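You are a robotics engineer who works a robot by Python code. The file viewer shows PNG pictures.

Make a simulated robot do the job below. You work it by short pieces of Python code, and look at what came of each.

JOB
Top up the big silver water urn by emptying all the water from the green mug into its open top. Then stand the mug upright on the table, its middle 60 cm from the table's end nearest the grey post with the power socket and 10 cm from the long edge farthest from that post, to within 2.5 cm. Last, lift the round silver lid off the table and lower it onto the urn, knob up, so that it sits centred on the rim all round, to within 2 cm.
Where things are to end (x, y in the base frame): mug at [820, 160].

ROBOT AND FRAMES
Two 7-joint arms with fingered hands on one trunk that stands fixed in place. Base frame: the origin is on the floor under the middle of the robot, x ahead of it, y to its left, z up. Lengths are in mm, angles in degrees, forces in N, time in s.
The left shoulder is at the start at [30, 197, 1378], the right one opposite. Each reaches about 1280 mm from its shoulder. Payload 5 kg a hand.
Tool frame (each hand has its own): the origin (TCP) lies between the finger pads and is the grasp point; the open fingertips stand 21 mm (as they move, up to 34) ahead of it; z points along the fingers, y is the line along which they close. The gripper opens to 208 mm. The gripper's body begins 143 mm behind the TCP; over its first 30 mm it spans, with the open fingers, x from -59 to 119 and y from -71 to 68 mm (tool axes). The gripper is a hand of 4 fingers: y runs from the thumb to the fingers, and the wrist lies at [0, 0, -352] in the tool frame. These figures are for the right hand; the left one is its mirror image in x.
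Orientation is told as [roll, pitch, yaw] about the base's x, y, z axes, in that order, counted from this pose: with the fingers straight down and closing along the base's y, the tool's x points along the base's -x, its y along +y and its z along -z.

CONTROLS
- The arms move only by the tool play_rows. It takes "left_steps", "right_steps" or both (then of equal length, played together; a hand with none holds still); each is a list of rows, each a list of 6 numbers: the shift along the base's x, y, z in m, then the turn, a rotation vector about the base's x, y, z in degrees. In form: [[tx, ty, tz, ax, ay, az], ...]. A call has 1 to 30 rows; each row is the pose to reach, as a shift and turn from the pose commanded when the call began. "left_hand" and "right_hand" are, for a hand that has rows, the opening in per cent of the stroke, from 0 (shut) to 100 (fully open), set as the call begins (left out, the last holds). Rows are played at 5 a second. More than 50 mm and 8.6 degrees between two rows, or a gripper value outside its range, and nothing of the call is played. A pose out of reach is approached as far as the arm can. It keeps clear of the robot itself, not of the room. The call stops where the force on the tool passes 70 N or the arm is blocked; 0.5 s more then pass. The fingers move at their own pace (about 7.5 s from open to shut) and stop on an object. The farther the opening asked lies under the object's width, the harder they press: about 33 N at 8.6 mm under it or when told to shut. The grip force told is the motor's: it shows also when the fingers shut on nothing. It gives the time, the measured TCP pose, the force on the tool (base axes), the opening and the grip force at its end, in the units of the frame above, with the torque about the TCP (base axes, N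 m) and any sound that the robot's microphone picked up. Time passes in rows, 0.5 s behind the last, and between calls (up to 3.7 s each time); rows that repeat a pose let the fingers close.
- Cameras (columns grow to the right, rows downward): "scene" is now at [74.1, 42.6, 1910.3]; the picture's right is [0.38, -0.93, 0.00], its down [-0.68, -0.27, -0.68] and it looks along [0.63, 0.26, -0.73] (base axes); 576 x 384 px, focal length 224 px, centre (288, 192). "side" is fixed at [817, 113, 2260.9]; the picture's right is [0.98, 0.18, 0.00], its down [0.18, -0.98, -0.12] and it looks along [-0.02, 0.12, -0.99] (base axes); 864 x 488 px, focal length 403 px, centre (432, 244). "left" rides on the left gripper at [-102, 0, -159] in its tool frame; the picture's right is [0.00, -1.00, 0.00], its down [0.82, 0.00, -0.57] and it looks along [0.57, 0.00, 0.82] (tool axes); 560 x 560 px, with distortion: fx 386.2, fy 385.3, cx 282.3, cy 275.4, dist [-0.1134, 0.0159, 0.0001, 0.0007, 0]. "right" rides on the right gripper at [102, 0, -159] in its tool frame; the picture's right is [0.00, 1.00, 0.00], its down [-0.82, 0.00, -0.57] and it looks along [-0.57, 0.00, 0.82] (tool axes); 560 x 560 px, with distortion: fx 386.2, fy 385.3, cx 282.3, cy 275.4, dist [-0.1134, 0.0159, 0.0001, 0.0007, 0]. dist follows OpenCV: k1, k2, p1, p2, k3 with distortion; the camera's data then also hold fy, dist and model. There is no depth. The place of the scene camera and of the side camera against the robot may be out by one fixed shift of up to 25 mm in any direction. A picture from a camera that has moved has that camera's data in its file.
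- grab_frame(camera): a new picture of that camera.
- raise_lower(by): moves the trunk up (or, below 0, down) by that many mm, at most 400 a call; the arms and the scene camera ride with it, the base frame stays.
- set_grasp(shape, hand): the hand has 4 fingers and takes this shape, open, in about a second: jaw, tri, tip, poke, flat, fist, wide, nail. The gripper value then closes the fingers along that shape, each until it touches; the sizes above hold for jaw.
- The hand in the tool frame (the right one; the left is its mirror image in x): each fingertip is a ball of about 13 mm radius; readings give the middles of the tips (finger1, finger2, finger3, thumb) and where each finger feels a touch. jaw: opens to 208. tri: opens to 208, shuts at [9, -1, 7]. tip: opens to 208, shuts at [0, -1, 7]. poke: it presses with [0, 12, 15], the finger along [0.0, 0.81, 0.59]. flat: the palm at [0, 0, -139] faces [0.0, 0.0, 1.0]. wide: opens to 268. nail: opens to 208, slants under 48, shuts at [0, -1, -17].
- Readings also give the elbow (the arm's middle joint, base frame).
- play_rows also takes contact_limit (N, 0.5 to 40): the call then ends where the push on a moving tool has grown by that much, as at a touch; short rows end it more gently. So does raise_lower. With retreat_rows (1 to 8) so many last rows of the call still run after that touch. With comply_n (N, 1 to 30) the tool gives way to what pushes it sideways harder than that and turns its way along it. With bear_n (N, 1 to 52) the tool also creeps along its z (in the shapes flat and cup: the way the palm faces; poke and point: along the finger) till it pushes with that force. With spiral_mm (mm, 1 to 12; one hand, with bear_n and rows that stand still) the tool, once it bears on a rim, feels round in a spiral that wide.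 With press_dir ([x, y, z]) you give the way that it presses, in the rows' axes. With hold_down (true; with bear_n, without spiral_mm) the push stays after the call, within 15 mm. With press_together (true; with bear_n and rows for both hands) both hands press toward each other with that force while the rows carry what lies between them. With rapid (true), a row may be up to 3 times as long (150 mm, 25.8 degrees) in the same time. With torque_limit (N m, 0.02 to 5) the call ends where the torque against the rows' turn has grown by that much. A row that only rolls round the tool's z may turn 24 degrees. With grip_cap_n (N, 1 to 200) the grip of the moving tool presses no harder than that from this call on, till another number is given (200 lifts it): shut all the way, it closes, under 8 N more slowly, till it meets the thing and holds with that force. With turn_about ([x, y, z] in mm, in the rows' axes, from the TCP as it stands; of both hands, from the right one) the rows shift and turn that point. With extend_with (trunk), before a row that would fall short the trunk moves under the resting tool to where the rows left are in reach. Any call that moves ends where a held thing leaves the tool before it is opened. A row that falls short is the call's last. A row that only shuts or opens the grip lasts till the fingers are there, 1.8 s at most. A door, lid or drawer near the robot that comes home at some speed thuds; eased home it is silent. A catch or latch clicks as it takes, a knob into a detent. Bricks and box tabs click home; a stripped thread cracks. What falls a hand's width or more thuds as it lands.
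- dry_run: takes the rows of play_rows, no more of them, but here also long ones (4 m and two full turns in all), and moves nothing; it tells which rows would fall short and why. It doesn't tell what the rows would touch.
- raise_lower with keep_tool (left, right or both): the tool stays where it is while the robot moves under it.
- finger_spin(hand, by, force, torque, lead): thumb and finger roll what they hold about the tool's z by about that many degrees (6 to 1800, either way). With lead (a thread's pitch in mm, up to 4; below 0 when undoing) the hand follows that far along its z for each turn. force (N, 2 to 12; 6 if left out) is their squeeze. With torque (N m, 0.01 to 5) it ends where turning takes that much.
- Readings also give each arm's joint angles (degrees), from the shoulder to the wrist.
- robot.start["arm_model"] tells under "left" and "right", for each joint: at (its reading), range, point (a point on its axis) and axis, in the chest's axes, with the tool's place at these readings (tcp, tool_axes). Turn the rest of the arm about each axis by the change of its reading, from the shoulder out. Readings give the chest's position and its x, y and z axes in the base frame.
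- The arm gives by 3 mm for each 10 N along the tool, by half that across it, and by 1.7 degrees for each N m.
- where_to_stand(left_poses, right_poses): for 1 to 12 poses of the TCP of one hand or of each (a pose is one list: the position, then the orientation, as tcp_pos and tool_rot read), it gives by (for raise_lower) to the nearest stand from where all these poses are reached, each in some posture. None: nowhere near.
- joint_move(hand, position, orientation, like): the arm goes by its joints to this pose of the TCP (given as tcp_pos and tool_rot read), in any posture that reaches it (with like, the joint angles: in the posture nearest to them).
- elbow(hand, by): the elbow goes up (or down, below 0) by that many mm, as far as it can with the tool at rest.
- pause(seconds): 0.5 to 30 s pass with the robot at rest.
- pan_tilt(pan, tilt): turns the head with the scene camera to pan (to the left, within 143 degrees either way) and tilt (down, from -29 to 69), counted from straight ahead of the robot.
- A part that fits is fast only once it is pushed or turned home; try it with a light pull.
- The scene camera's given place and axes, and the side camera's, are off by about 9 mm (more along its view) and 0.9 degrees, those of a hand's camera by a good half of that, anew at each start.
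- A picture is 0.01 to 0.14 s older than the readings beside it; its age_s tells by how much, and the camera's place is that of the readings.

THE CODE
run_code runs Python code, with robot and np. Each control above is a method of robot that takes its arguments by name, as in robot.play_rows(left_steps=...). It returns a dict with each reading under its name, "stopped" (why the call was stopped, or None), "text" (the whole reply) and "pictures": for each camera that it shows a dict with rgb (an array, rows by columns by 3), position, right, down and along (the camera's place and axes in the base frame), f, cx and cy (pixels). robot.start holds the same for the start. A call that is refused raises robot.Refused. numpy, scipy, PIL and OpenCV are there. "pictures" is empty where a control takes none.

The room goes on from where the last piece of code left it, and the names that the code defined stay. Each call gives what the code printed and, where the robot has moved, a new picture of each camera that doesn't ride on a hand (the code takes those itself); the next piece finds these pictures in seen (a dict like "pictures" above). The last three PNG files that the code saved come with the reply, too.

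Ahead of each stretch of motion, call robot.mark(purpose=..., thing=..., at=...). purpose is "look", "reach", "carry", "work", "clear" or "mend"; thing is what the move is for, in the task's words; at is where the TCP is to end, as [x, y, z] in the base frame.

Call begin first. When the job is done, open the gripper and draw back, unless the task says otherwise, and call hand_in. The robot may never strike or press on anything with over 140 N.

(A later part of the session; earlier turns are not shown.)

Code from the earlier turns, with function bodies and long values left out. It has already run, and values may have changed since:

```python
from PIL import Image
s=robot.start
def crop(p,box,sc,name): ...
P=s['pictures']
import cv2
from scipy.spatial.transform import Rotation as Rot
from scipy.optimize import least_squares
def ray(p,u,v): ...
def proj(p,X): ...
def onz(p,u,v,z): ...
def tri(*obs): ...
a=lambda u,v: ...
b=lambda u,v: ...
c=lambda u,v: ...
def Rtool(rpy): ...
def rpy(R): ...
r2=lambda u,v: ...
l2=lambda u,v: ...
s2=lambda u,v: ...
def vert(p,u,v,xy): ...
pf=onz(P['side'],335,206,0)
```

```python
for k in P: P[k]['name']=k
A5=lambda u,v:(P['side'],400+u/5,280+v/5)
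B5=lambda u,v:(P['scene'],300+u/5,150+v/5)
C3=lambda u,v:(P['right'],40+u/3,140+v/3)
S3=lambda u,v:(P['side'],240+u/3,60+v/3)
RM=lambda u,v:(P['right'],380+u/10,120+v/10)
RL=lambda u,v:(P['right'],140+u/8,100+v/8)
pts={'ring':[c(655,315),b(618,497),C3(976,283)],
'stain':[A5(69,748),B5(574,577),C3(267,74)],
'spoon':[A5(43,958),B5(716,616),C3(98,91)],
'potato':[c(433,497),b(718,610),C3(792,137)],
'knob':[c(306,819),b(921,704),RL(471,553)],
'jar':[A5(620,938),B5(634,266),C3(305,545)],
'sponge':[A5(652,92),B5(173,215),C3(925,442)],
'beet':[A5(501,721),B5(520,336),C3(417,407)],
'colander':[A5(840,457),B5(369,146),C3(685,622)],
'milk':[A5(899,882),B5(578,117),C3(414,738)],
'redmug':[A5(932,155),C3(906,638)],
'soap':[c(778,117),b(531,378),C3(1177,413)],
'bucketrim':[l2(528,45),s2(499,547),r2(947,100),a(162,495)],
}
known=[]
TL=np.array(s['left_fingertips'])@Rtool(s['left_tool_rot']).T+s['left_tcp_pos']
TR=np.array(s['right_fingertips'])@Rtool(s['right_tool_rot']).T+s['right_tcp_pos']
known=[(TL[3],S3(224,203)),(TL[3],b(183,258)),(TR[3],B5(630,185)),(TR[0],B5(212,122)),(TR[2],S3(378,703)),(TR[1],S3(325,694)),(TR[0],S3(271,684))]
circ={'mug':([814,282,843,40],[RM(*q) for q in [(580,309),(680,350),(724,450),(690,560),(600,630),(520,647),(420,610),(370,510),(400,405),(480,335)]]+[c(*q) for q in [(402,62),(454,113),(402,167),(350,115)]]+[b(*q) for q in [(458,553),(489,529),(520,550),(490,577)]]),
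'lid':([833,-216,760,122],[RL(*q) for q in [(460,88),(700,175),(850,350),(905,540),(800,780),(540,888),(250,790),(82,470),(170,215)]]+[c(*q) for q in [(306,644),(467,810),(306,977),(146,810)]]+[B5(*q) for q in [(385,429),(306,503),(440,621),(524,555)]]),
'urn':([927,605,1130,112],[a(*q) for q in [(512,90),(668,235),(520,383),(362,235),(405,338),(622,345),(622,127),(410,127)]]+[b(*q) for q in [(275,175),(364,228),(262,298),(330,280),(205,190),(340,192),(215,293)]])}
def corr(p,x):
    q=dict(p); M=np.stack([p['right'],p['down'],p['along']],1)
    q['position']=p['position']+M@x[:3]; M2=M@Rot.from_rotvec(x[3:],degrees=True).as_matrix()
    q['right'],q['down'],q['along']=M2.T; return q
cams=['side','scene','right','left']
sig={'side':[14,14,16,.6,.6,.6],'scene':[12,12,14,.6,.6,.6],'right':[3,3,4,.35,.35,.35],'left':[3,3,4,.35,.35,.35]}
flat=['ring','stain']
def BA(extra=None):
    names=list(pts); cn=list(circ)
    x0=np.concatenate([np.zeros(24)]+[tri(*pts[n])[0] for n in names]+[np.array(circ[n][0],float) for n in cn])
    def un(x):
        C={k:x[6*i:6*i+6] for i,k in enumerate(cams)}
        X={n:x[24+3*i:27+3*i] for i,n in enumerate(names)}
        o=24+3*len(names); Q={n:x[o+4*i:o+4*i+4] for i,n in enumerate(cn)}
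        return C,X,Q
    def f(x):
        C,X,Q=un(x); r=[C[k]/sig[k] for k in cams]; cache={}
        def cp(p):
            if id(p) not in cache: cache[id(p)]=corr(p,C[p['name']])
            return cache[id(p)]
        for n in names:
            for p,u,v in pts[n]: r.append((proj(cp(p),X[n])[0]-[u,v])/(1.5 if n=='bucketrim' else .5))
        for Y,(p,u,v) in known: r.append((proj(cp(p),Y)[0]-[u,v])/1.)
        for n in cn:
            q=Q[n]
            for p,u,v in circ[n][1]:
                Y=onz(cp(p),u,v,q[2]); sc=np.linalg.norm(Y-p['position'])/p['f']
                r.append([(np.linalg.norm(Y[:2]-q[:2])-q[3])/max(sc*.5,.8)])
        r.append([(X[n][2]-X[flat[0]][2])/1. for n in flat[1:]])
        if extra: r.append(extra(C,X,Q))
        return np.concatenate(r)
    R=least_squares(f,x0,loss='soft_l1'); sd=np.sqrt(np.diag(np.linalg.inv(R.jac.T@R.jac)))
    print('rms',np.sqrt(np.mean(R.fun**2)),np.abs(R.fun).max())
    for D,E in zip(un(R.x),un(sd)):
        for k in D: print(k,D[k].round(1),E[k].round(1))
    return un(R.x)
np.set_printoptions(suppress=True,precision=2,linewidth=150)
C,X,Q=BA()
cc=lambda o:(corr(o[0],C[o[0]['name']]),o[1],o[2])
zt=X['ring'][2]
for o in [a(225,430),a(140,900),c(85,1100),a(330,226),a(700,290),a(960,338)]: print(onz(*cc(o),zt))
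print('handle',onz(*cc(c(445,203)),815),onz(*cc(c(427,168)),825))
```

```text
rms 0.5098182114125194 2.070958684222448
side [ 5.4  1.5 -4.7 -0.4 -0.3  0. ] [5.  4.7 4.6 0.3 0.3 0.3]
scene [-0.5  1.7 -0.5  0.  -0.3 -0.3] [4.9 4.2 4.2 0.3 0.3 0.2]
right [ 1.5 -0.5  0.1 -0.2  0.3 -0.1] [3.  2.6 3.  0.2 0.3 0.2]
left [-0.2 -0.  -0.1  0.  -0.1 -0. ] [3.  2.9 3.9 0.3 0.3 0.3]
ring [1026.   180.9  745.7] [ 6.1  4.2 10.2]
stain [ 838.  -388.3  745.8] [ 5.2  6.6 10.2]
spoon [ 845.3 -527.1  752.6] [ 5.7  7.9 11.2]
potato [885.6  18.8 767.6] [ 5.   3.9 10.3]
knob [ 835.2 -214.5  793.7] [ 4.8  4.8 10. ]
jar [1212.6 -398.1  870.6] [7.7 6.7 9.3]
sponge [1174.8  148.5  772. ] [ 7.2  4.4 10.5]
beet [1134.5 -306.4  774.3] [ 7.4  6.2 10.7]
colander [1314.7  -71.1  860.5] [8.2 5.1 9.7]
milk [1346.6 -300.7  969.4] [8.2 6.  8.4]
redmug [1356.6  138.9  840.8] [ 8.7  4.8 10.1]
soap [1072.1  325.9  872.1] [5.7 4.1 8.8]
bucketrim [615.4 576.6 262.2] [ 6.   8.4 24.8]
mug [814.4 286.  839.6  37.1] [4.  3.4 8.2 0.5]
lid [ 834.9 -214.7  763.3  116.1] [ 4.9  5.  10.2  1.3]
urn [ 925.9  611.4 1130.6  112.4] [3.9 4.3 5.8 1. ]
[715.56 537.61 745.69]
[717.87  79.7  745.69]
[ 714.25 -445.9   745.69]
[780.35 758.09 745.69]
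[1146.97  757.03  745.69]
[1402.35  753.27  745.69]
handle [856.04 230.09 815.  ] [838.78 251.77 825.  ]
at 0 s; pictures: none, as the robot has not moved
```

```python
AM=s['arm_model']
def fk(h,q,st=s):
    m=AM[h]; R=np.eye(3); t=np.zeros(3); ps=[]
    for i in range(7):
        p=np.array(m['point'][i]); ps.append(R@p+t)
        Ri=Rot.from_rotvec(np.array(m['axis'][i])*np.radians(q[i]-m['at'][i])).as_matrix()
        t=t+R@(p-Ri@p); R=R@Ri
    Cx=np.array(st['chest axes']).T; c0=np.array(st['chest position'])
    return Cx@(R@m['tcp']+t)+c0, Cx@R@np.array(m['tool_axes']).T, np.array(ps)@Cx.T+c0
def ik(h,q,p,R,st=s,it=30):
    q=np.array(q,float); lo,hi=np.array(AM[h]['range']).T
    def e(q):
        a_,b_,_=fk(h,q,st); return np.r_[(p-a_)/300,Rot.from_matrix(R@b_.T).as_rotvec()]
    for _ in range(it):
        e0=e(q)
        if np.linalg.norm(e0)<1e-3: break
        J=np.stack([(e0-e(q+np.eye(7)[i]*.1))/np.radians(.1) for i in range(7)],1)
        q=np.clip(q+np.degrees(J.T@np.linalg.solve(J@J.T+1e-3*np.eye(6),e0)),lo,hi)
    return q,np.linalg.norm(e(q))*300
Rz=lambda a:Rot.from_euler('z',a,degrees=True).as_matrix()
Ry=lambda a:Rot.from_euler('y',a,degrees=True).as_matrix()
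def side_R(az,t,xup=True):
    B=np.array([[0,0,1],[0,-1,0],[1,0,0.]]).T if xup else np.array([[0,0,-1],[0,1,0],[1,0,0.]]).T
    return Rz(az)@Ry(t)@B
def slerp(R0,R1,u): return Rot.from_rotvec(Rot.from_matrix(R1@R0.T).as_rotvec()*u).as_matrix()@R0
def track(h,q,poses,st=s,every=4):
    for i,(p,R) in enumerate(poses):
        q,e=ik(h,q,p,R,st)
        if i%every==0 or i==len(poses)-1:
            ps=fk(h,q,st)[2]; print(i,p.round(),q.round(),'err',round(e,1),'elb',ps[3].round(),'wr',ps[5].round())
    return q
def rows(p0,R0,poses): return [list((p-p0)/1000)+list(Rot.from_matrix(R@R0.T).as_rotvec(degrees=True)) for p,R in poses]
p0=np.array(s['right_tcp_pos']);R0=Rtool(s['right_tool_rot']);pg=np.array([800,286,805.])
for mode in ('up+','up-','down'):
    print(mode); ps=[]
    for u in np.linspace(0,1,25)[1:]:
        roll={'up+':180,'up-':-180,'down':0}[mode]*u
        ps.append((p0+(pg-p0)*u,side_R(0,90-60*u,False)@Rz(roll)))
    q=track('right',s['right_joint angles'],ps,every=8)
    Rg=ps[-1][1]; pp=np.array([910,560,1240.])
    ps=[(pg+(pp-pg)*u,Rz(35*u)@Rg) for u in np.linspace(0,1,10)]
    ps+=[(pp,Rot.from_rotvec(np.array([np.cos(.1),np.sin(.1),0])*-120*u,degrees=True).as_matrix()@Rz(35)@Rg) for u in np.linspace(0,1,10)]
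    track('right',q,ps,every=5)
```

```text
up+
0 [ 658.  -21. 1422.] [-23.  26.   5.  82. -22.  80. -50.] err 0.0 elb [ 260. -245. 1798.] wr [ 642.  -21. 1774.]
8 [ 707.   86. 1208.] [-42.  37. -15. 105. -35.  34.  33.] err 0.0 elb [ 276. -127. 1785.] wr [ 572.   86. 1533.]
16 [757. 193. 993.] [-71.  81. -48. 103. -11.  -6. 104.] err 0.0 elb [ 215.  200. 1575.] wr [ 519.  193. 1252.]
23 [800. 286. 805.] [-82. 118. -64.  77.  52.  -2. 139.] err 123.5 elb [ 126.  265. 1290.] wr [ 505.  327. 1068.]
0 [800. 286. 805.] [-82. 118. -63.  77.  58.  -2. 133.] err 120.6 elb [ 127.  264. 1290.] wr [ 505.  326. 1066.]
5 [ 861.  438. 1047.] [-68.  92. -48.  76.  23. -11. 116.] err 0.0 elb [ 235.  223. 1486.] wr [ 574.  337. 1223.]
10 [ 910.  560. 1240.] [-54.  78. -28.  54.   2.   5. 103.] err 0.2 elb [ 329.  129. 1564.] wr [ 660.  385. 1416.]
15 [ 910.  560. 1240.] [117. -84. 145.  27. 155. -67. -90.] err 171.5 elb [ 271.  187. 1535.] wr [ 545.  534. 1569.]
19 [ 910.  560. 1240.] [ 114.  -84.  147.   32.  117. -104. -107.] err 464.8 elb [ 249.  199. 1538.] wr [ 515.  553. 1539.]
up-
0 [ 658.  -21. 1422.] [-21.  26.   8.  82. -23.  80. -64.] err 0.0 elb [ 263. -249. 1796.] wr [ 642.  -21. 1774.]
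8 [ 707.   86. 1208.] [-24.  36.   9. 105. -54.  42. -89.] err 0.0 elb [ 318. -196. 1763.] wr [ 572.   86. 1533.]
16 [757. 193. 993.] [ -39.   64.   -7.  103. -113.   35.  -78.] err 0.0 elb [ 382.    9. 1632.] wr [ 519.  193. 1252.]
23 [800. 286. 805.] [ -50.  100.  -19.   76. -119.   44. -106.] err 0.0 elb [ 340.  169. 1380.] wr [495. 286. 981.]
0 [800. 286. 805.] [ -50.  100.  -19.   76. -119.   44. -106.] err 0.0 elb [ 340.  169. 1380.] wr [495. 286. 981.]
5 [ 861.  438. 1047.] [ -53.   81.  -22.   76. -130.   24. -117.] err 0.0 elb [ 328.  144. 1538.] wr [ 574.  337. 1223.]
10 [ 910.  560. 1240.] [ -59.   81.  -41.   54. -120.   -9. -124.] err 0.0 elb [ 303.  158. 1550.] wr [ 660.  385. 1416.]
15 [ 910.  560. 1240.] [ 129.  -84.  147.    2.  158. -105. -111.] err 383.2 elb [ 350.  133. 1515.] wr [ 614.  438. 1700.]
19 [ 910.  560. 1240.] [ 129.  -84.  147.    2.  114. -110. -164.] err 610.8 elb [ 350.  133. 1515.] wr [ 614.  438. 1700.]
down
0 [ 658.  -21. 1422.] [-22.  26.   7.  82. -22.  80. -57.] err 0.0 elb [ 261. -247. 1797.] wr [ 642.  -21. 1774.]
8 [ 707.   86. 1208.] [-33.  36.  -3. 105. -46.  38. -27.] err 0.0 elb [ 297. -163. 1776.] wr [ 572.   86. 1533.]
16 [757. 193. 993.] [-79.  92. -60. 103. -63. -16.  40.] err 0.1 elb [ 157.  248. 1504.] wr [ 519.  193. 1252.]
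23 [800. 286. 805.] [-83. 118. -65.  78. -20.  -2.  33.] err 144.0 elb [ 118.  266. 1292.] wr [ 505.  333. 1084.]
0 [800. 286. 805.] [-83. 118. -65.  78. -17.  -2.  30.] err 142.8 elb [ 119.  266. 1292.] wr [ 505.  332. 1083.]
5 [ 861.  438. 1047.] [-76. 102. -64.  76. -31. -12.   8.] err 0.1 elb [ 183.  256. 1416.] wr [ 574.  337. 1223.]
10 [ 910.  560. 1240.] [-44.  75.  -5.  54. -76.  13. -20.] err 0.2 elb [ 375.   80. 1565.] wr [ 660.  385. 1416.]
15 [ 910.  560. 1240.] [ 129.  -78.  147.   22.  131.  -71. -172.] err 719.2 elb [ 348.  114. 1558.] wr [ 677.  399. 1644.]
19 [ 910.  560. 1240.] [-129.  -84. -132.   80.  109.  115. -172.] err 1158.7 elb [ 356. -536. 1278.] wr [ 694. -361. 1050.]
at 0 s; pictures: none, as the robot has not moved
```

```python
URN=np.array([927,612,1131.]); MUG=np.array([815,286,747.])
def pourpose(roll,t,az=35,hl=80,zoff=15,hg=53,H=93,r=39,back=25,tend=8,rmax=128):
    u=np.clip((roll-55)/(rmax-55),0,1); pitch=t+(tend-t)*u
    R=side_R(az,pitch)@Rz(-roll)
    ax=R@np.array([np.cos(np.radians(t)),0,-np.sin(np.radians(t))])
    if roll<1e-3: d=Rz(az+90)[:,0]
    else: d=np.r_[ax[:2],0]/np.linalg.norm(ax[:2])
    th=np.arccos(np.clip(ax[2],-1,1)); rad=d*np.cos(th)-np.array([0,0,1])*np.sin(th)
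    lip=URN+[0,0,hl]-back*d-12*Rz(az)[:,0]
    cen=lip-r*rad-(H-hg)*ax
    return cen-zoff*R[:,2],R,np.degrees(th),np.degrees(np.arctan2(d[1],d[0]))
for az in (88,-18):
    t=30; Rg=side_R(az,t); pg=MUG+[0,0,53]-15*Rg[:,2]; pre=pg-130*Rg[:,2]+[0,0,20]
    ps=[(p0+(pre-p0)*u,side_R(180+(az-180)*u,90+(t-90)*u) if az>0 else side_R(az*u,90+(t-90)*u,False)@Rz(180*u)) for u in np.linspace(0,1,9)[1:]]
    ps+=[(pg,Rg),(pg+[0,0,60],Rg),(np.array([850,370,1260.]),side_R(40,t))]
    for ro,hl in ((0,150),(30,120),(60,85),(90,80),(128,80)):
        o=pourpose(ro,t,hl=hl); ps.append(o[:2]); print(o[0],o[2:])
    ps+=[pourpose(60,t)[:2],(np.array([850,370,1260.]),side_R(40,t)),(np.array([810,152,808.]),side_R(35,t))]
    print(robot.dry_run(right_steps=rows(p0,R0,ps))['text'])
    dense=[];pr=(p0,R0)
    for x in ps:
        dense+=[(pr[0]+(x[0]-pr[0])*u,slerp(pr[1],x[1],u)) for u in np.linspace(0,1,6)[:-1]]; pr=x
    track('right',s['right_joint angles'],dense+[pr],every=5)
```

```text
[ 943.24  545.24 1248.5 ] (np.float64(0.0), np.float64(125.00000000000001))
[ 959.06  540.61 1239.56] (np.float64(25.905079284444707), np.float64(132.63074021243006))
[ 970.07  548.24 1229.02] (np.float64(51.75025024445334), np.float64(142.2489946941807))
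[ 969.1   565.42 1247.79] (np.float64(80.41509521508704), np.float64(153.56366918416958))
[ 946.19  585.44 1266.08] (np.float64(117.28410850829557), np.float64(164.8372855069177))
every row is in reach
right fingertips at the last pose, as now bent (base frame): [[897.0, 69.0, 838.0], [882.0, 58.0, 806.0], [866.0, 48.0, 774.0], [745.0, 250.0, 808.0]]
0 [ 652.  -34. 1449.] [-21.  27.   7.  78. -21.  86. -59.] err 0.1 elb [ 263. -248. 1796.] wr [ 651.  -33. 1801.]
5 [ 671.  -10. 1380.] [-20.  35.   5.  73. -16.  87. -50.] err 0.2 elb [ 322. -220. 1759.] wr [ 716.  -19. 1729.]
10 [ 691.   14. 1310.] [-17.  44.   3.  68. -10.  87. -42.] err 0.2 elb [ 375. -202. 1713.] wr [ 775.  -21. 1650.]
15 [ 711.   39. 1240.] [-14.  51.   3.  63.  -3.  85. -36.] err 0.1 elb [ 419. -197. 1660.] wr [ 822.  -38. 1566.]
20 [ 731.   63. 1171.] [ -9.  58.   3.  60.   4.  81. -30.] err 0.1 elb [ 453. -203. 1606.] wr [ 853.  -64. 1476.]
25 [ 751.   87. 1101.] [ -5.  64.   5.  59.  11.  75. -26.] err 0.2 elb [ 477. -220. 1553.] wr [ 866.  -93. 1381.]
30 [ 771.  112. 1032.] [  1.  69.   7.  60.  18.  66. -25.] err 0.0 elb [ 493. -242. 1498.] wr [ 860. -121. 1281.]
35 [791. 136. 962.] [  7.  75.  11.  62.  25.  56. -28.] err 0.0 elb [ 502. -269. 1437.] wr [ 837. -139. 1176.]
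40 [811. 161. 892.] [ 13.  83.  17.  62.  32.  45. -34.] err 0.0 elb [ 500. -295. 1359.] wr [ 800. -144. 1069.]
45 [815. 273. 808.] [  6.  99.  17.  44.  33.  45. -31.] err 0.0 elb [ 496. -190. 1261.] wr [804. -32. 984.]
50 [815. 273. 868.] [  6.  91.  18.  54.  34.  42. -31.] err 0.2 elb [ 507. -212. 1320.] wr [ 804.  -32. 1044.]
55 [ 850.  370. 1260.] [  6.  72.  61.  93.  50. -42. -22.] err 0.0 elb [ 494. -249. 1493.] wr [ 616.  174. 1436.]
60 [ 943.  545. 1248.] [-20.  88.  58.  48.  61. -39. -37.] err 0.1 elb [ 469.  -12. 1440.] wr [ 693.  370. 1424.]
65 [ 959.  541. 1240.] [-21.  88.  54.  45.  66. -35. -69.] err 0.3 elb [ 465.   -4. 1443.] wr [ 709.  366. 1416.]
70 [ 970.  548. 1229.] [-23.  89.  49.  41.  69. -31. -98.] err 0.3 elb [ 458.   12. 1438.] wr [ 716.  371. 1397.]
75 [ 969.  565. 1248.] [-24.  86.  39.  47.  47. -26. -98.] err 0.0 elb [ 455.   13. 1451.] wr [ 697.  375. 1365.]
80 [ 946.  585. 1266.] [-27.  86.  30.  53.  15. -32. -98.] err 0.0 elb [ 449.   23. 1459.] wr [ 661.  385. 1315.]
85 [ 970.  548. 1224.] [-23.  89.  49.  41.  68. -31. -97.] err 0.0 elb [ 458.   13. 1435.] wr [ 717.  371. 1392.]
90 [ 850.  370. 1260.] [  7.  74.  64.  93.  49. -44. -24.] err 0.0 elb [ 497. -251. 1477.] wr [ 616.  174. 1436.]
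95 [810. 152. 808.] [ 40. 104.  48.  95.  -6. -35.  -8.] err 0.1 elb [ 402. -402. 1153.] wr [560. -23. 984.]
[ 943.24  545.24 1248.5 ] (np.float64(0.0), np.float64(125.00000000000001))
[ 959.06  540.61 1239.56] (np.float64(25.905079284444707), np.float64(132.63074021243006))
[ 970.07  548.24 1229.02] (np.float64(51.75025024445334), np.float64(142.2489946941807))
[ 969.1   565.42 1247.79] (np.float64(80.41509521508704), np.float64(153.56366918416958))
[ 946.19  585.44 1266.08] (np.float64(117.28410850829557), np.float64(164.8372855069177))
right hand would fall short: row 11, 15, 16, 17, 19 (row 11: joint 2 at its end (1 is at the shoulder); short by 356.0 mm and 272.0 degrees; another posture of the arm reaches the last pose; with extend_with the robot looks for a place from which the rows are in reach)
right fingertips at the last pose, as now bent (base frame): [[897.0, 69.0, 838.0], [882.0, 58.0, 806.0], [866.0, 48.0, 774.0], [745.0, 250.0, 808.0]]
0 [ 652.  -34. 1449.] [-21.  27.   7.  78. -21.  86. -59.] err 0.1 elb [ 263. -248. 1796.] wr [ 651.  -33. 1801.]
5 [ 657.   11. 1380.] [-27.  26.   2.  90. -24.  69. -28.] err 0.0 elb [ 249. -232. 1805.] wr [ 611.   12. 1729.]
10 [ 663.   56. 1310.] [-36.  28.  -5. 100. -30.  54.   6.] err 0.0 elb [ 246. -195. 1807.] wr [ 572.   63. 1650.]
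15 [ 668.  100. 1240.] [-47.  34. -15. 106. -37.  40.  44.] err 0.0 elb [ 245. -124. 1802.] wr [ 534.  116. 1566.]
20 [ 674.  145. 1171.] [-61.  46. -29. 109. -40.  27.  82.] err 0.0 elb [ 225.   -7. 1774.] wr [ 500.  173. 1476.]
25 [ 679.  190. 1101.] [-75.  63. -42. 107. -33.  16. 113.] err 0.0 elb [ 173.  132. 1696.] wr [ 469.  232. 1381.]
30 [ 685.  235. 1032.] [-84.  82. -48. 102. -18.  12. 138.] err 0.0 elb [ 116.  232. 1575.] wr [ 442.  293. 1281.]
35 [690. 280. 962.] [-90. 100. -53.  91.  -2.  17. 161.] err 0.0 elb [  68.  278. 1433.] wr [ 421.  356. 1176.]
40 [696. 325. 892.] [-96. 118. -67.  75.  30.  31. 172.] err 73.5 elb [  25.  275. 1297.] wr [ 400.  446. 1132.]
45 [803. 290. 808.] [-80. 118. -76.  62.  29.  28. 172.] err 190.6 elb [ 146.  261. 1297.] wr [ 530.  430. 1152.]
50 [803. 290. 868.] [-81. 118. -73.  65.  26.  28. 172.] err 106.4 elb [ 136.  263. 1296.] wr [ 522.  414. 1137.]
55 [ 850.  370. 1260.] [-55.  57. -33.  93. -40. -19. 133.] err 0.0 elb [ 294.   34. 1706.] wr [ 616.  174. 1436.]
60 [ 943.  545. 1248.] [-44.  77. -10.  48. -46.  11. 134.] err 0.0 elb [ 379.   84. 1551.] wr [ 693.  370. 1425.]
65 [ 959.  541. 1240.] [-39.  79.  -2.  45. -57.  14. 107.] err 0.0 elb [ 401.   68. 1529.] wr [ 709.  366. 1416.]
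70 [ 970.  548. 1229.] [-37.  82.   2.  41. -66.  14.  81.] err 0.3 elb [ 410.   68. 1504.] wr [ 716.  371. 1397.]
75 [ 969.  565. 1248.] [-58.  92. -58.  47. -53. -12.  97.] err 0.1 elb [ 314.  179. 1471.] wr [ 697.  375. 1365.]
80 [ 946.  585. 1266.] [ -66.  114. -100.   53.  -12.  -21.   68.] err 0.0 elb [ 246.  229. 1333.] wr [ 661.  385. 1315.]
85 [ 970.  548. 1224.] [-38.  82.   1.  41. -64.  13.  81.] err 0.0 elb [ 408.   71. 1502.] wr [ 717.  371. 1392.]
90 [ 850.  370. 1260.] [-54.  57. -33.  93. -40. -19. 133.] err 0.1 elb [ 294.   33. 1707.] wr [ 616.  174. 1436.]
95 [810. 152. 808.] [-39.  97. -40.  95. -12. -61. 118.] err 0.1 elb [ 412.   93. 1386.] wr [560. -23. 984.]
at 0 s; pictures: scene, side
```

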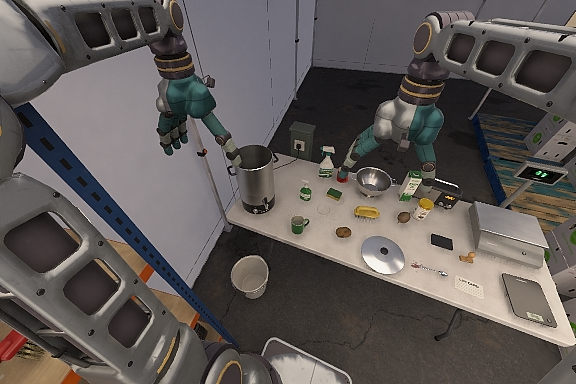

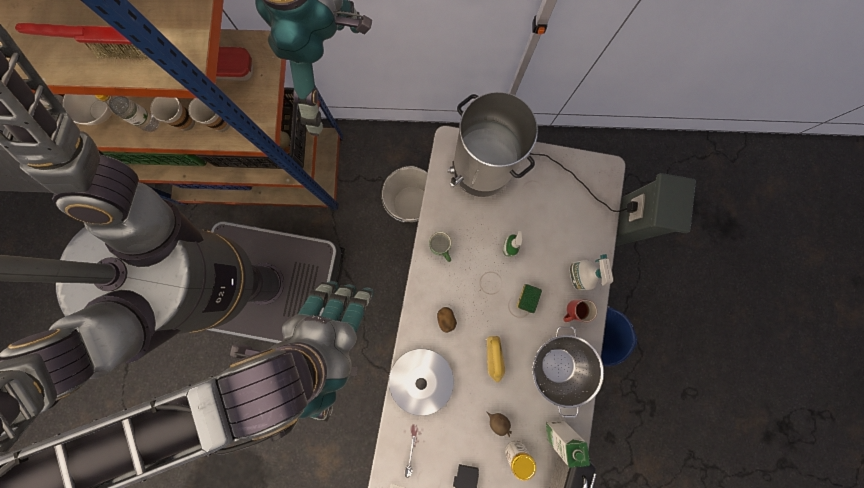

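```python
cmd={h:(np.array(s[h+'_tcp_pos'],float),Rtool(s[h+'_tool_rot'])) for h in ('left','right')}
last=s
def show(r,h):
    print(h,'stopped',r['stopped'],'t',r['clock'],'| pos',r[h+'_tcp_pos'],'rot',r[h+'_tool_rot'],'| cmd',cmd[h][0].round(1),rpy(cmd[h][1]).round(1))
    print('  F',r[h+'_force'],'M',r[h+'_moment'],'open',r[h+'_opening'],'grip',r[h+'_finger_force'],'q',r[h+'_joint angles'],'elb',r[h+'_elbow'],'chest',r['chest position'])
def play(left=None,right=None,**kw):
    global last
    D={h:v for h,v in (('left',left),('right',right)) if v is not None}
    r=robot.play_rows(**{h+'_steps':rows(*cmd[h],v) for h,v in D.items()},**kw); last=r
    for h,v in D.items():
        cmd[h]=v[-1] if not r['stopped'] else (np.array(r[h+'_tcp_pos'],float),Rtool(r[h+'_tool_rot']))
        show(r,h)
    return r
def grab(n,save=None,sc=2):
    p=robot.grab_frame(camera=n)['pictures'][n]; p['name']=n
    if save: crop(p,(0,0,p['rgb'].shape[1],p['rgb'].shape[0]),sc,save)
    return p
t=30;AZ=88;Rg=side_R(AZ,t); pg=MUG+[0,0,53]-15*Rg[:,2]; pre=pg-110*Rg[:,2]+[0,0,25]
path1=lambda u:(p0+(pre-p0)*u,side_R(180+(AZ-180)*u,90+(t-90)*u))
def ease(n,k=.6):
    u=np.linspace(0,1,n+1)[1:]; return (1-k)*u+k*(3*u*u-2*u**3)
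robot.mark(purpose='reach',thing='green mug',at=pg.tolist())
r=play(right=[path1(.58*u) for u in ease(13)],right_hand=72)
print(r['text'])
H1=grab('right','a.png')
```

```text
right stopped None t 3.9 | pos [743.3, 87.4, 1124.7] rot [0.4, 34.9, -53.6] | cmd [ 744.1   88.8 1123.4] [  0.   34.8 -53.4]
  F [-0.3, -0.6, -0.2] M [0.0, -0.06, -0.02] open 150.1 grip 0.0 q [-6.3, 61.1, 4.8, 60.9, 7.9, 76.3, -26.8] elb [466.7, -216.1, 1579.4] chest [5.2, 1.5, 1376.8]
clock: 3.9
left_tcp_pos: [516.8, 519.8, 1470.9]
left_tool_rot: [-0.2, 0.1, 0.0]
left_force: [-0.2, 0.5, 0.0]
left_moment: [-0.01, 0.0, -0.03]
left_opening: 207.8
left_finger_force: 0.1
left_shape: jaw
left_fingertips: [[-36.6, 116.7, 7.6], [-0.4, 117.6, 7.6], [36.9, 117.3, 7.3], [-0.1, -120.0, 6.0]]
left_joint angles: [13.4, 2.3, -3.7, 86.0, -19.0, 85.7, 73.3]
left_elbow: [92.5, 376.2, 1819.8]
right_tcp_pos: [743.3, 87.4, 1124.7]
right_tool_rot: [0.4, 34.9, -53.6]
right_force: [-0.3, -0.6, -0.2]
right_moment: [0.0, -0.06, -0.02]
right_opening: 150.1
right_finger_force: 0.0
right_shape: jaw
right_fingertips: [[36.8, 87.2, 9.4], [-0.7, 87.4, 8.8], [-37.1, 87.5, 9.4], [-0.8, -90.4, 6.3]]
right_joint angles: [-6.3, 61.1, 4.8, 60.9, 7.9, 76.3, -26.8]
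right_elbow: [466.7, -216.1, 1579.4]
right joints allow a turn about the tool's z of: [220.0, -170.0]
trunk travel left (down, up): [-230.0, 260.0]
chest position: [5.2, 1.5, 1376.8]
chest axes: [[1.0, 0.0, -0.0038], [0.0, 1.0, -0.0014], [0.0038, 0.0014, 1.0]]
head pan, tilt: [22.1, 46.6]
at 4 s; pictures: scene, side, a.png
```

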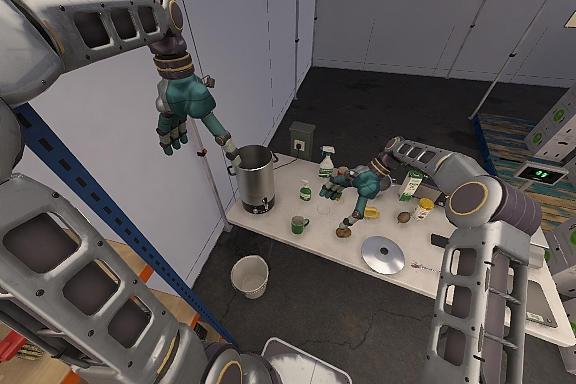

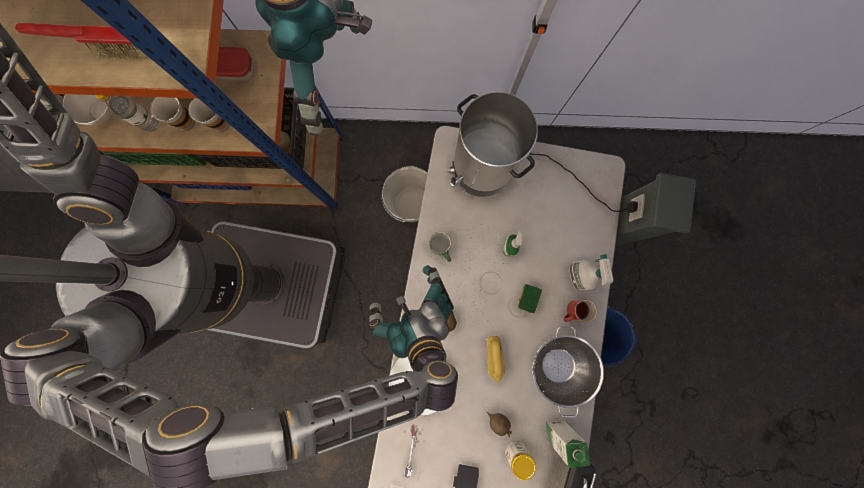

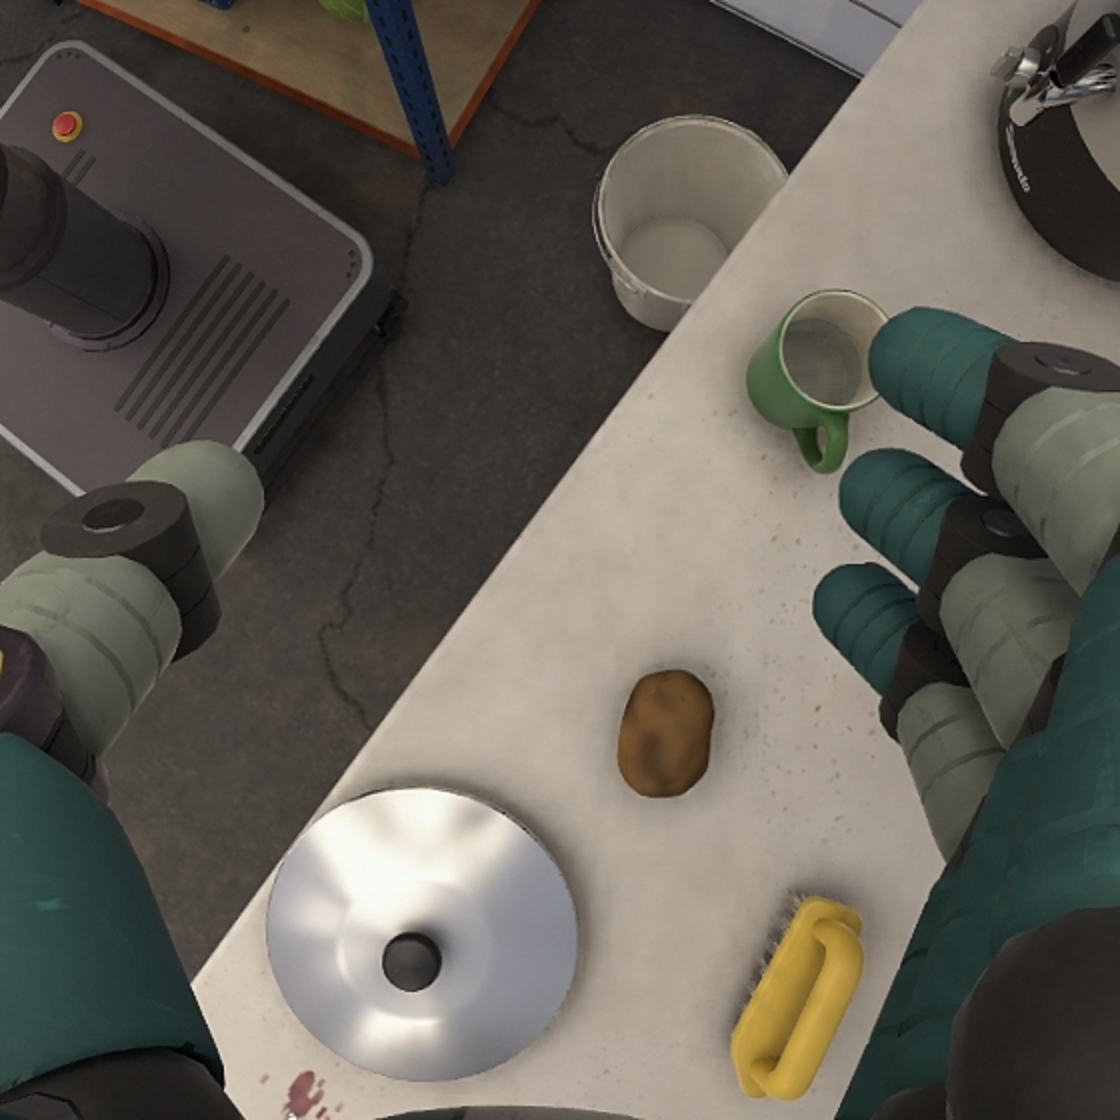

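```python
h1=lambda u,v:(H1,u/2,v/2)
pts['potato'].append(h1(665,734)); pts['knob'].append(h1(412,961)); pts['stain'].append(h1(303,1087)); pts['bucketrim'].append(h1(697,207))
circ['mug'][1].extend([h1(*q) for q in [(836,291),(779,342),(838,409),(796,306),(797,389),(876,305),(870,400)]])
circ['lid'][1].extend([h1(*q) for q in [(410,788),(578,940),(438,1081),(267,922)]])
C,X,Q=BA()
MUG=np.array([*Q['mug'][:2],X['ring'][2]])
pg=MUG+[0,0,53]-6*Rg[:,2]; pre=pg-110*Rg[:,2]+[0,0,15]
pa=cmd['right'][0]
r=play(right=[(pa+(pre-pa)*u,path1(.58+.42*u)[1]) for u in ease(11)])
H2=grab('right','a.png')
```

```text
rms 0.5445309593119658 2.0689392070325003
side [ 2.7  0.8 -6.7 -0.5 -0.1  0. ] [3.6 3.6 3.7 0.2 0.2 0.2]
scene [-2.   2.5 -1.5  0.1 -0.2 -0.3] [4.4 3.7 3.7 0.2 0.2 0.2]
right [ 2.5 -2.   0.  -0.4  0.2 -0.1] [2.6 2.4 2.6 0.2 0.2 0.2]
left [-0.3 -0.4 -0.5  0.2 -0.1 -0.1] [3.  3.  4.  0.2 0.3 0.3]
ring [1030.8  181.   740.2] [2.7 2.5 5.8]
stain [ 839.7 -390.7  740.2] [3.4 3.3 5.7]
spoon [ 847.5 -530.2  749. ] [4.2 4.6 7.9]
potato [889.   17.9 764.7] [2.4 1.9 6.4]
knob [ 837.8 -216.1  789.8] [2.7 2.4 5. ]
jar [1216.  -400.9  869. ] [5.1 3.5 6.7]
sponge [1179.1  147.8  769.7] [4.  2.9 7.2]
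beet [1138.1 -308.9  771.8] [4.8 3.2 7.5]
colander [1318.9  -72.7  859.1] [4.9 3.1 6.8]
milk [1350.1 -303.2  968.8] [5.2 3.3 6.1]
redmug [1361.2  138.   839.4] [5.1 3.3 7.4]
soap [1075.6  326.   870.1] [3.1 3.1 5.9]
bucketrim [619.8 578.3 256.2] [ 3.5  7.6 16.9]
mug [816.4 285.7 838.5  37.6] [1.5 2.2 4.5 0.3]
lid [ 838.3 -216.6  758.   117. ] [2.8 2.3 5.  0.7]
urn [ 928.1  612.3 1130.   112.7] [2.5 3.4 4.2 0.9]
right stopped None t 7.3 | pos [812.5, 183.9, 868.7] rot [0.3, 60.1, -91.8] | cmd [812.9 185.3 866.2] [ -0.  60. -92.]
  F [-0.9, 0.0, -0.6] M [0.01, -0.01, -0.04] open 150.1 grip 0.1 q [12.6, 86.0, 18.0, 60.6, 32.3, 44.1, -34.5] elb [500.9, -282.7, 1340.0] chest [5.4, 1.4, 1376.4]
at 7 s; pictures: scene, side, a.png
```

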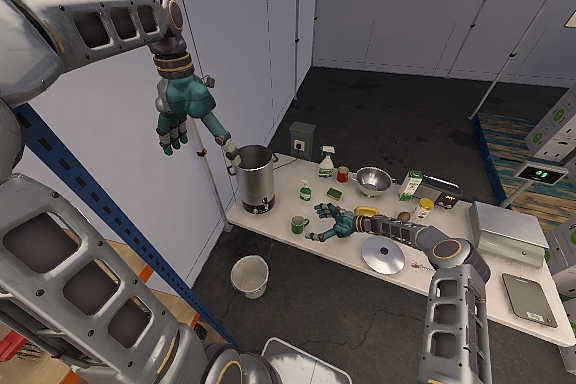

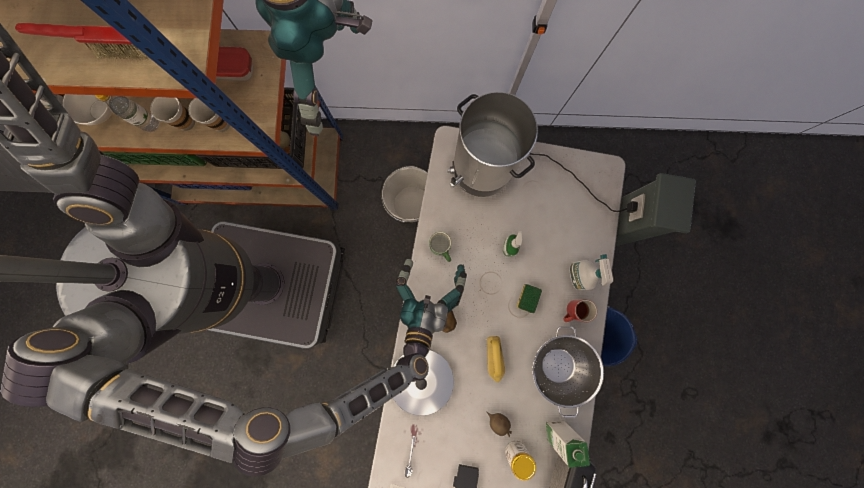

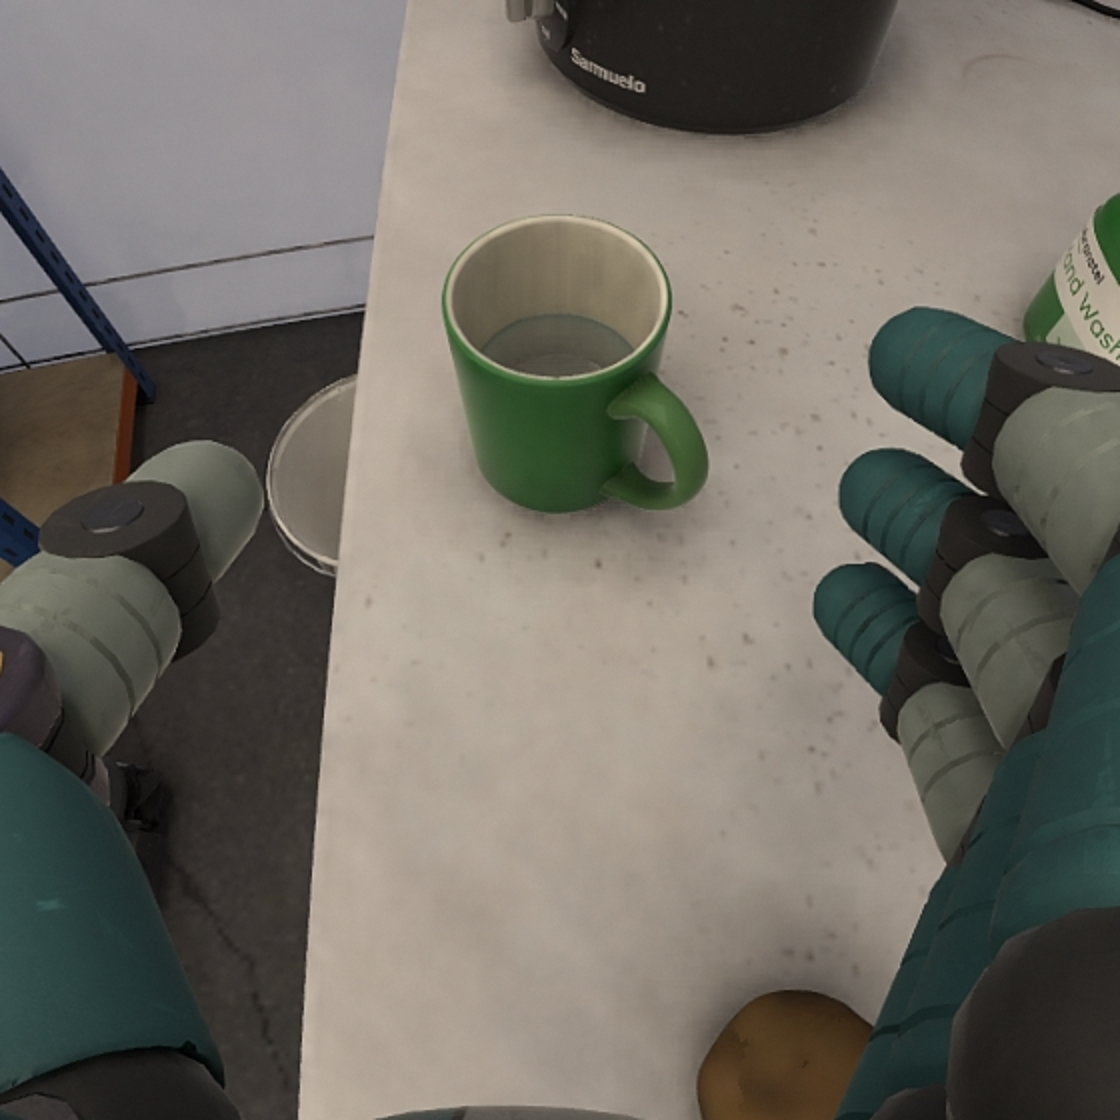

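```python
h2=lambda u,v:(H2,u/2,v/2)
circ['mug'][1].extend([h2(*q) for q in [(558,217),(449,297),(667,297),(558,379),(480,240),(636,240),(480,356),(636,355)]])
pts['sp1']=[h2(368,602),h1(650,395)]
pts['sp2']=[h2(711,662),RM(33,781)]
pts['sp3']=[h2(505,537),RM(141,396)]
for k in ('sp1','sp2','sp3'): print(k,tri(*[cc(o) for o in pts[k]]),[onz(*cc(o),742) for o in pts[k]])
del pts['sp3']
flat+=['sp1','sp2']
C,X,Q=BA()
zt=X['ring'][2]
print('mug bottom',[np.linalg.norm(onz(*cc(h2(*q)),zt+2)[:2]-Q['mug'][:2]).round(1) for q in [(558,513),(520,505),(490,482)]])
print('outer',[np.linalg.norm(onz(*cc(h2(*q)),Q['mug'][2]-2)[:2]-Q['mug'][:2]).round(1) for q in [(442,300),(672,300)]])
print('urn base',[np.linalg.norm(onz(*cc(h2(*q)),zt)[:2]-Q['urn'][:2]).round(1) for q in [(560,75),(620,115),(730,134),(820,115),(870,75)]])
for z in (780,790,800): 
    d=onz(*cc(h2(692,462)),z)[:2]-Q['mug'][:2]; print(z,d,np.degrees(np.arctan2(d[1],d[0])))
print('edge',[onz(*cc(h2(*q)),zt) for q in [(405,10),(345,500),(302,1050)]])
```

```text
sp1 (array([736.7, 212.6, 744.3]), [1.0, 1.0]) [array([736.59, 214.39, 742.  ]), array([736.04, 212.34, 742.  ])]
sp2 (array([829.2, 135.2, 962.6]), [14.8, 14.8]) [array([874.37, 183.74, 742.  ]), array([928.21, 213.18, 742.  ])]
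sp3 (array([799.7, 195.9, 838.1]), [0.8, 0.8]) [array([793.22, 242.  , 742.  ]), array([831.57, 225.21, 742.  ])]
rms 3.3291952043998587 42.84062417897479
side [ 3.2 -1.8 -8.1 -0.6 -0.1 -0. ] [3.4 3.2 3.5 0.2 0.2 0.2]
scene [-2.8  3.  -2.6  0.1 -0.1 -0.4] [4.4 3.6 3.6 0.2 0.2 0.2]
right [ 2.5  0.4 -1.8 -0.3  0.1 -0.2] [2.  1.7 2.1 0.2 0.2 0.2]
left [-0.1 -0.3 -0.4  0.1 -0.  -0. ] [2.9 2.9 3.9 0.2 0.3 0.3]
ring [1030.6  179.4  742.8] [2.6 2.1 4.5]
stain [ 841.2 -392.3  742.6] [3.4 2.8 4.5]
spoon [ 848.8 -532.6  751.3] [4.3 4.2 7.3]
potato [889.7  16.3 765.7] [2.3 1.4 5.8]
knob [ 839.1 -218.2  790.8] [2.6 2.  4.3]
jar [1217.5 -402.2  871.2] [5.  3.2 5.8]
sponge [1179.7  146.7  770.6] [3.9 2.6 6.4]
beet [1139.5 -310.6  773.6] [4.7 2.9 6.7]
colander [1320.   -73.6  860.6] [4.7 2.9 6. ]
milk [1351.5 -303.9  971. ] [5.1 3.2 5.3]
redmug [1362.   137.3  840.3] [4.8 3.2 6.5]
soap [1075.8  325.1  871. ] [3.  2.8 5.2]
bucketrim [618.9 575.8 257.5] [ 3.2  7.2 16.7]
sp1 [736.2 211.3 743. ] [1.5 1.6 4.6]
sp2 [874.  181.4 742.9] [2.  1.5 4.6]
mug [816.8 284.5 839.2  37.5] [1.4 1.4 2.8 0.3]
lid [ 839.6 -218.9  758.5  117.3] [2.7 1.9 4.3 0.6]
urn [ 928.   611.8 1130.   112.7] [2.5 3.1 3.9 0.8]
mug bottom [np.float64(35.5), np.float64(35.7), np.float64(36.0)]
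outer [np.float64(39.5), np.float64(39.3)]
urn base [np.float64(112.9), np.float64(113.5), np.float64(110.5), np.float64(106.8), np.float64(109.7)]
780 [ 51.18 -33.26] -33.01422472392033
790 [ 49.01 -39.31] -38.73314654285963
800 [ 46.84 -45.37] -44.0854170093395
edge [array([722.49, 646.65, 742.8 ]), array([722.46, 259.89, 742.8 ]), array([721.73,  47.88, 742.8 ])]
at 7 s; pictures: none, as the robot has not moved
```

```python
del pts['sp2']; flat.remove('sp2')
import io,contextlib
with contextlib.redirect_stdout(io.StringIO()): C,X,Q=BA()
print(Q,X['ring'])
for q,z in (((632,400),821),((622,482),760)):
    d=onz(*cc(h2(*q)),z)[:2]-Q['mug'][:2]; print(np.linalg.norm(d),np.degrees(np.arctan2(d[1],d[0])))
MUG=np.array([816.5,285,743.]); AZ=92; Rg=side_R(AZ,30)
HG=54
pg=MUG+[0,0,HG]-6*Rg[:,2]+1.2*Rg[:,1]
pa,Ra=cmd['right']
ps=[(pa+(pg-pa)*u,slerp(Ra,Rg,u)) for u in ease(9)]
d=robot.dry_run(right_steps=rows(pa,Ra,ps))['text']; print(d)
if d.startswith('every'):
    robot.mark(purpose='reach',thing='green mug',at=pg.tolist())
    r=play(right=ps,right_hand=62)
    H3=grab('right','a.png')
```

```text
{'mug': array([817.12, 284.58, 839.11,  37.47]), 'lid': array([ 840.02, -218.72,  759.56,  117.2 ]), 'urn': array([ 928.01,  612.  , 1130.14,  112.76])} [1031.01  179.56  743.17]
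40.88003683813742 -53.47801105138117
39.345925220579495 -49.98757905008108
every row is in reach
right fingertips at the last pose, as now bent (base frame): [[903.0, 306.0, 830.0], [904.0, 288.0, 798.0], [904.0, 269.0, 766.0], [727.0, 279.0, 800.0]]
right stopped None t 9.6 | pos [816.0, 276.3, 802.0] rot [0.3, 59.8, -88.2] | cmd [817.9 279.8 800. ] [  0.  60. -88.]
  F [-0.2, 0.7, -0.3] M [0.01, -0.01, 0.0] open 126.9 grip 0.0 q [4.2, 101.1, 16.5, 37.7, 30.1, 51.4, -29.3] elb [489.8, -169.6, 1246.2] chest [5.4, 1.9, 1376.4]
at 10 s; pictures: scene, side, a.png
```

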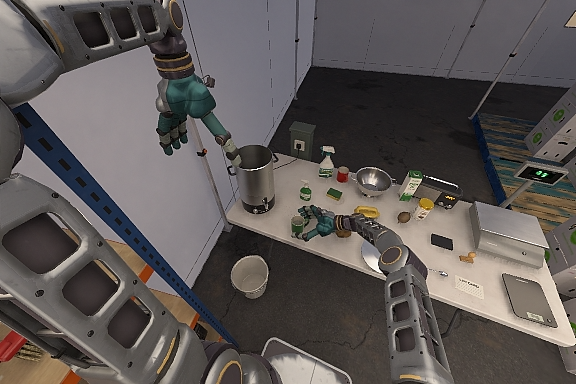

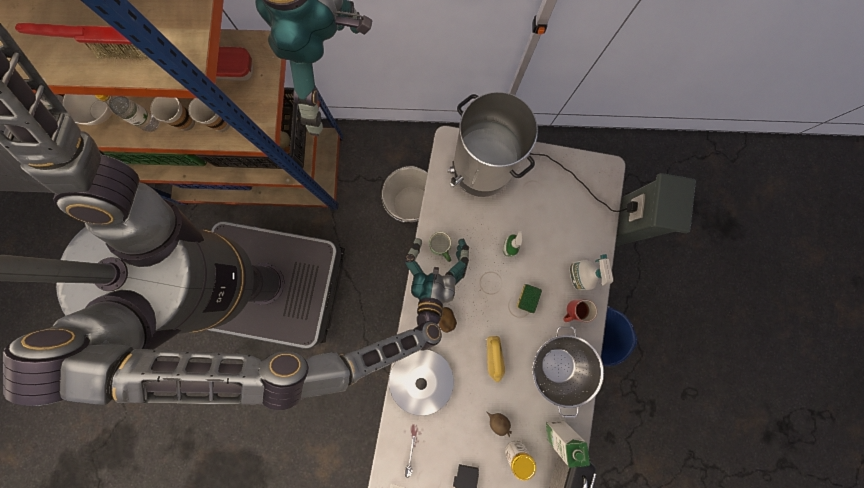

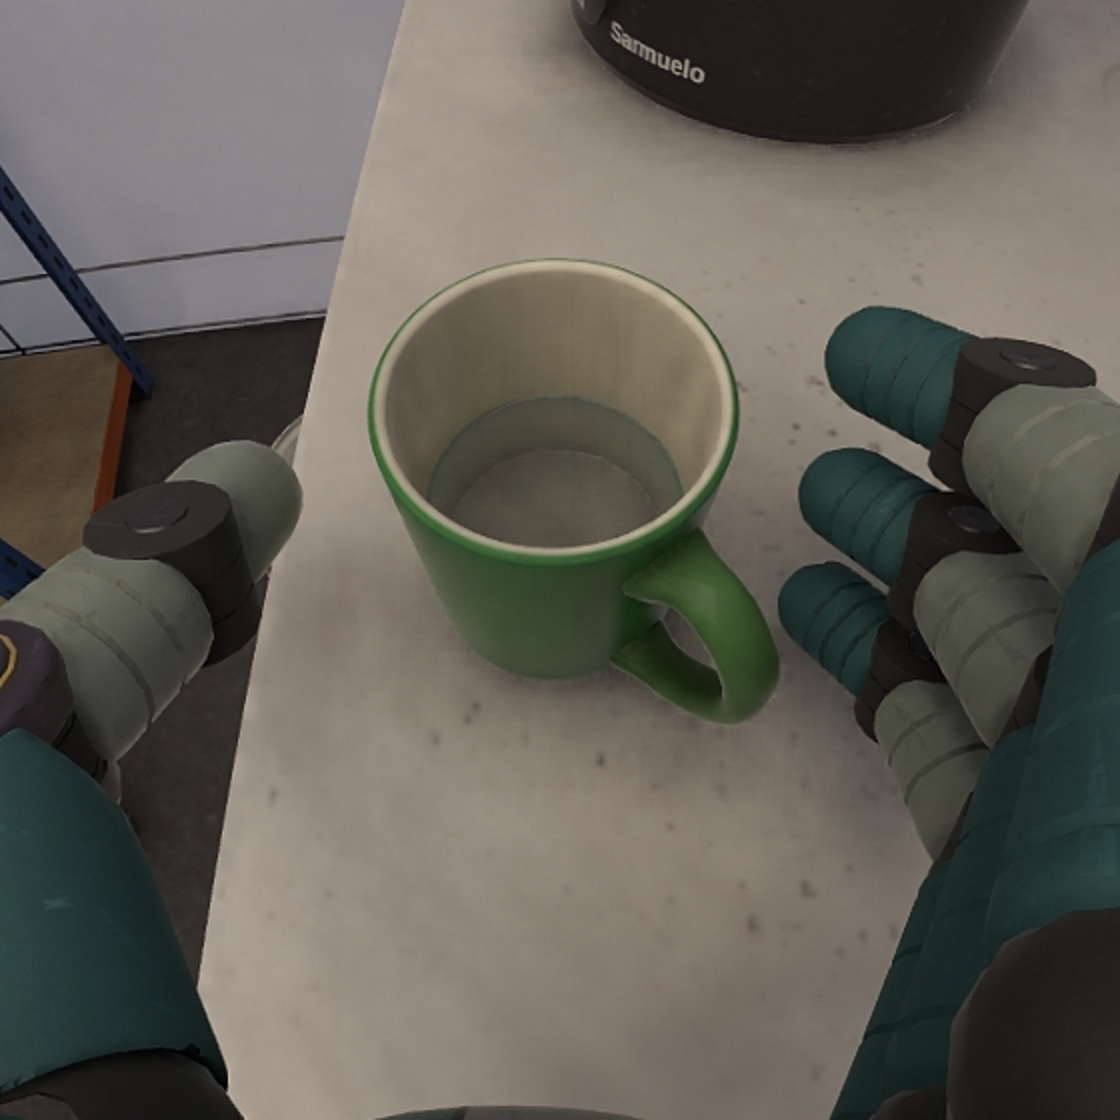

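```python
g=robot.grab_frame(camera='right'); print(g['text'][:1500])
h3=lambda u,v:(H3,u/2,v/2)
circ['mug'][1].extend([h3(*q) for q in [(556,263),(378,410),(732,410),(556,554),(430,305),(680,305),(430,514),(680,512)]])
pts['sp1'].append(h3(272,793))
pts['sp2']=[h2(711,662),h3(752,923)]; pts['sp4']=[h2(604,563),h3(601,760)]; pts['sp5']=[h2(738,337),h3(796,426)]; flat+=['sp2','sp4','sp5']
C,X,Q=BA()
```

```text
taken
rms 1.097975186330427 12.57854639628249
side [  1.4  -5.9 -12.2  -0.8   0.1  -0.2] [3.4 3.2 3.5 0.2 0.2 0.3]
scene [-4.   3.9 -5.5  0.2 -0.1 -0.6] [4.6 3.6 3.8 0.2 0.2 0.2]
right [ 7.7  3.6 -1.6 -0.3 -0.3 -0.5] [1.7 1.1 2.  0.1 0.1 0.2]
left [ 0.2 -0.3 -0.4  0.1  0.1  0. ] [2.9 3.  3.9 0.2 0.3 0.3]
ring [1035.6  178.4  738. ] [2.2 2.1 2.4]
stain [ 846.8 -397.9  737.9] [3.2 2.  2.5]
spoon [ 853.9 -538.7  749.3] [4.3 3.9 6.9]
potato [894.   14.7 761.5] [2.1 1.3 5.1]
knob [ 844.1 -221.7  786.9] [2.5 1.9 3.7]
jar [1224.6 -405.9  870.4] [4.7 3.1 5.1]
sponge [1186.   146.   765.5] [3.7 2.7 5.7]
beet [1146.4 -314.5  770.9] [4.5 2.8 5.9]
colander [1327.5  -75.1  857.4] [4.3 3.  5.1]
milk [1359.  -306.2  970.6] [4.7 3.2 4.4]
redmug [1370.1  137.2  835. ] [4.4 3.3 5.5]
soap [1080.4  325.5  866.6] [2.9 2.8 4.7]
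bucketrim [619.2 571.8 254.3] [ 3.3  7.3 18.4]
sp1 [737.8 209.8 738.2] [1.3 1.1 2.5]
sp2 [877.7 179.9 737.8] [1.6 1.1 2.4]
sp4 [834.9 224.2 738.3] [1.5 1.1 2.5]
sp5 [903.5 344.9 738. ] [1.7 1.7 2.6]
mug [819.9 284.5 835.2  37.8] [1.3 1.3 2.4 0.3]
lid [ 844.5 -222.7  754.4  118.3] [2.6 1.6 3.4 0.6]
urn [ 929.6  614.  1127.5  113.3] [2.5 3.1 3.9 0.8]
at 10 s; pictures: none, as the robot has not moved
```

```python
H4=g['pictures']['right']; H4['name']='right'
for H in (H1,H2,H3,H4): print(H['position'],H['along'],H['age_s'])
def tcp_from(H,h='right'):
    sg=1 if h=='right' else -1
    Mt=np.array([[0,sg,0],[-sg*.8192,0,-.5736],[-sg*.5736,0,.8192]]).T
    R=np.stack([H['right'],H['down'],H['along']],1)@Mt.T
    return H['position']-R@[sg*102,0,-159],rpy(R)
for H in (P['right'],H1,H2,H3,H4): print(tcp_from(H))
crop(H4,(0,0,560,560),2,'a.png')
```

```text
[ 748.9   79.9 1312.7] [ 0. -0. -1.] 0.029
[ 809.7   96.6 1035.9] [ 0.02  0.43 -0.9 ] 0.028
[818.3 189.7 970.3] [-0.01  0.42 -0.91] 0.051
[818.3 189.7 970.3] [-0.01  0.42 -0.91] 0.051
(array([ 650.65,  -35.86, 1451.23]), array([-0.08,  0.2 , -0.25]))
(array([ 744.41,   86.07, 1123.94]), array([  0.01,  34.99, -53.82]))
(array([812.82, 183.81, 868.35]), array([ -0.16,  60.19, -92.34]))
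(array([815.42, 275.97, 802.25]), array([ -0.37,  59.87, -88.77]))
(array([815.42, 275.97, 802.25]), array([ -0.37,  59.87, -88.77]))
at 10 s; pictures: a.png
```

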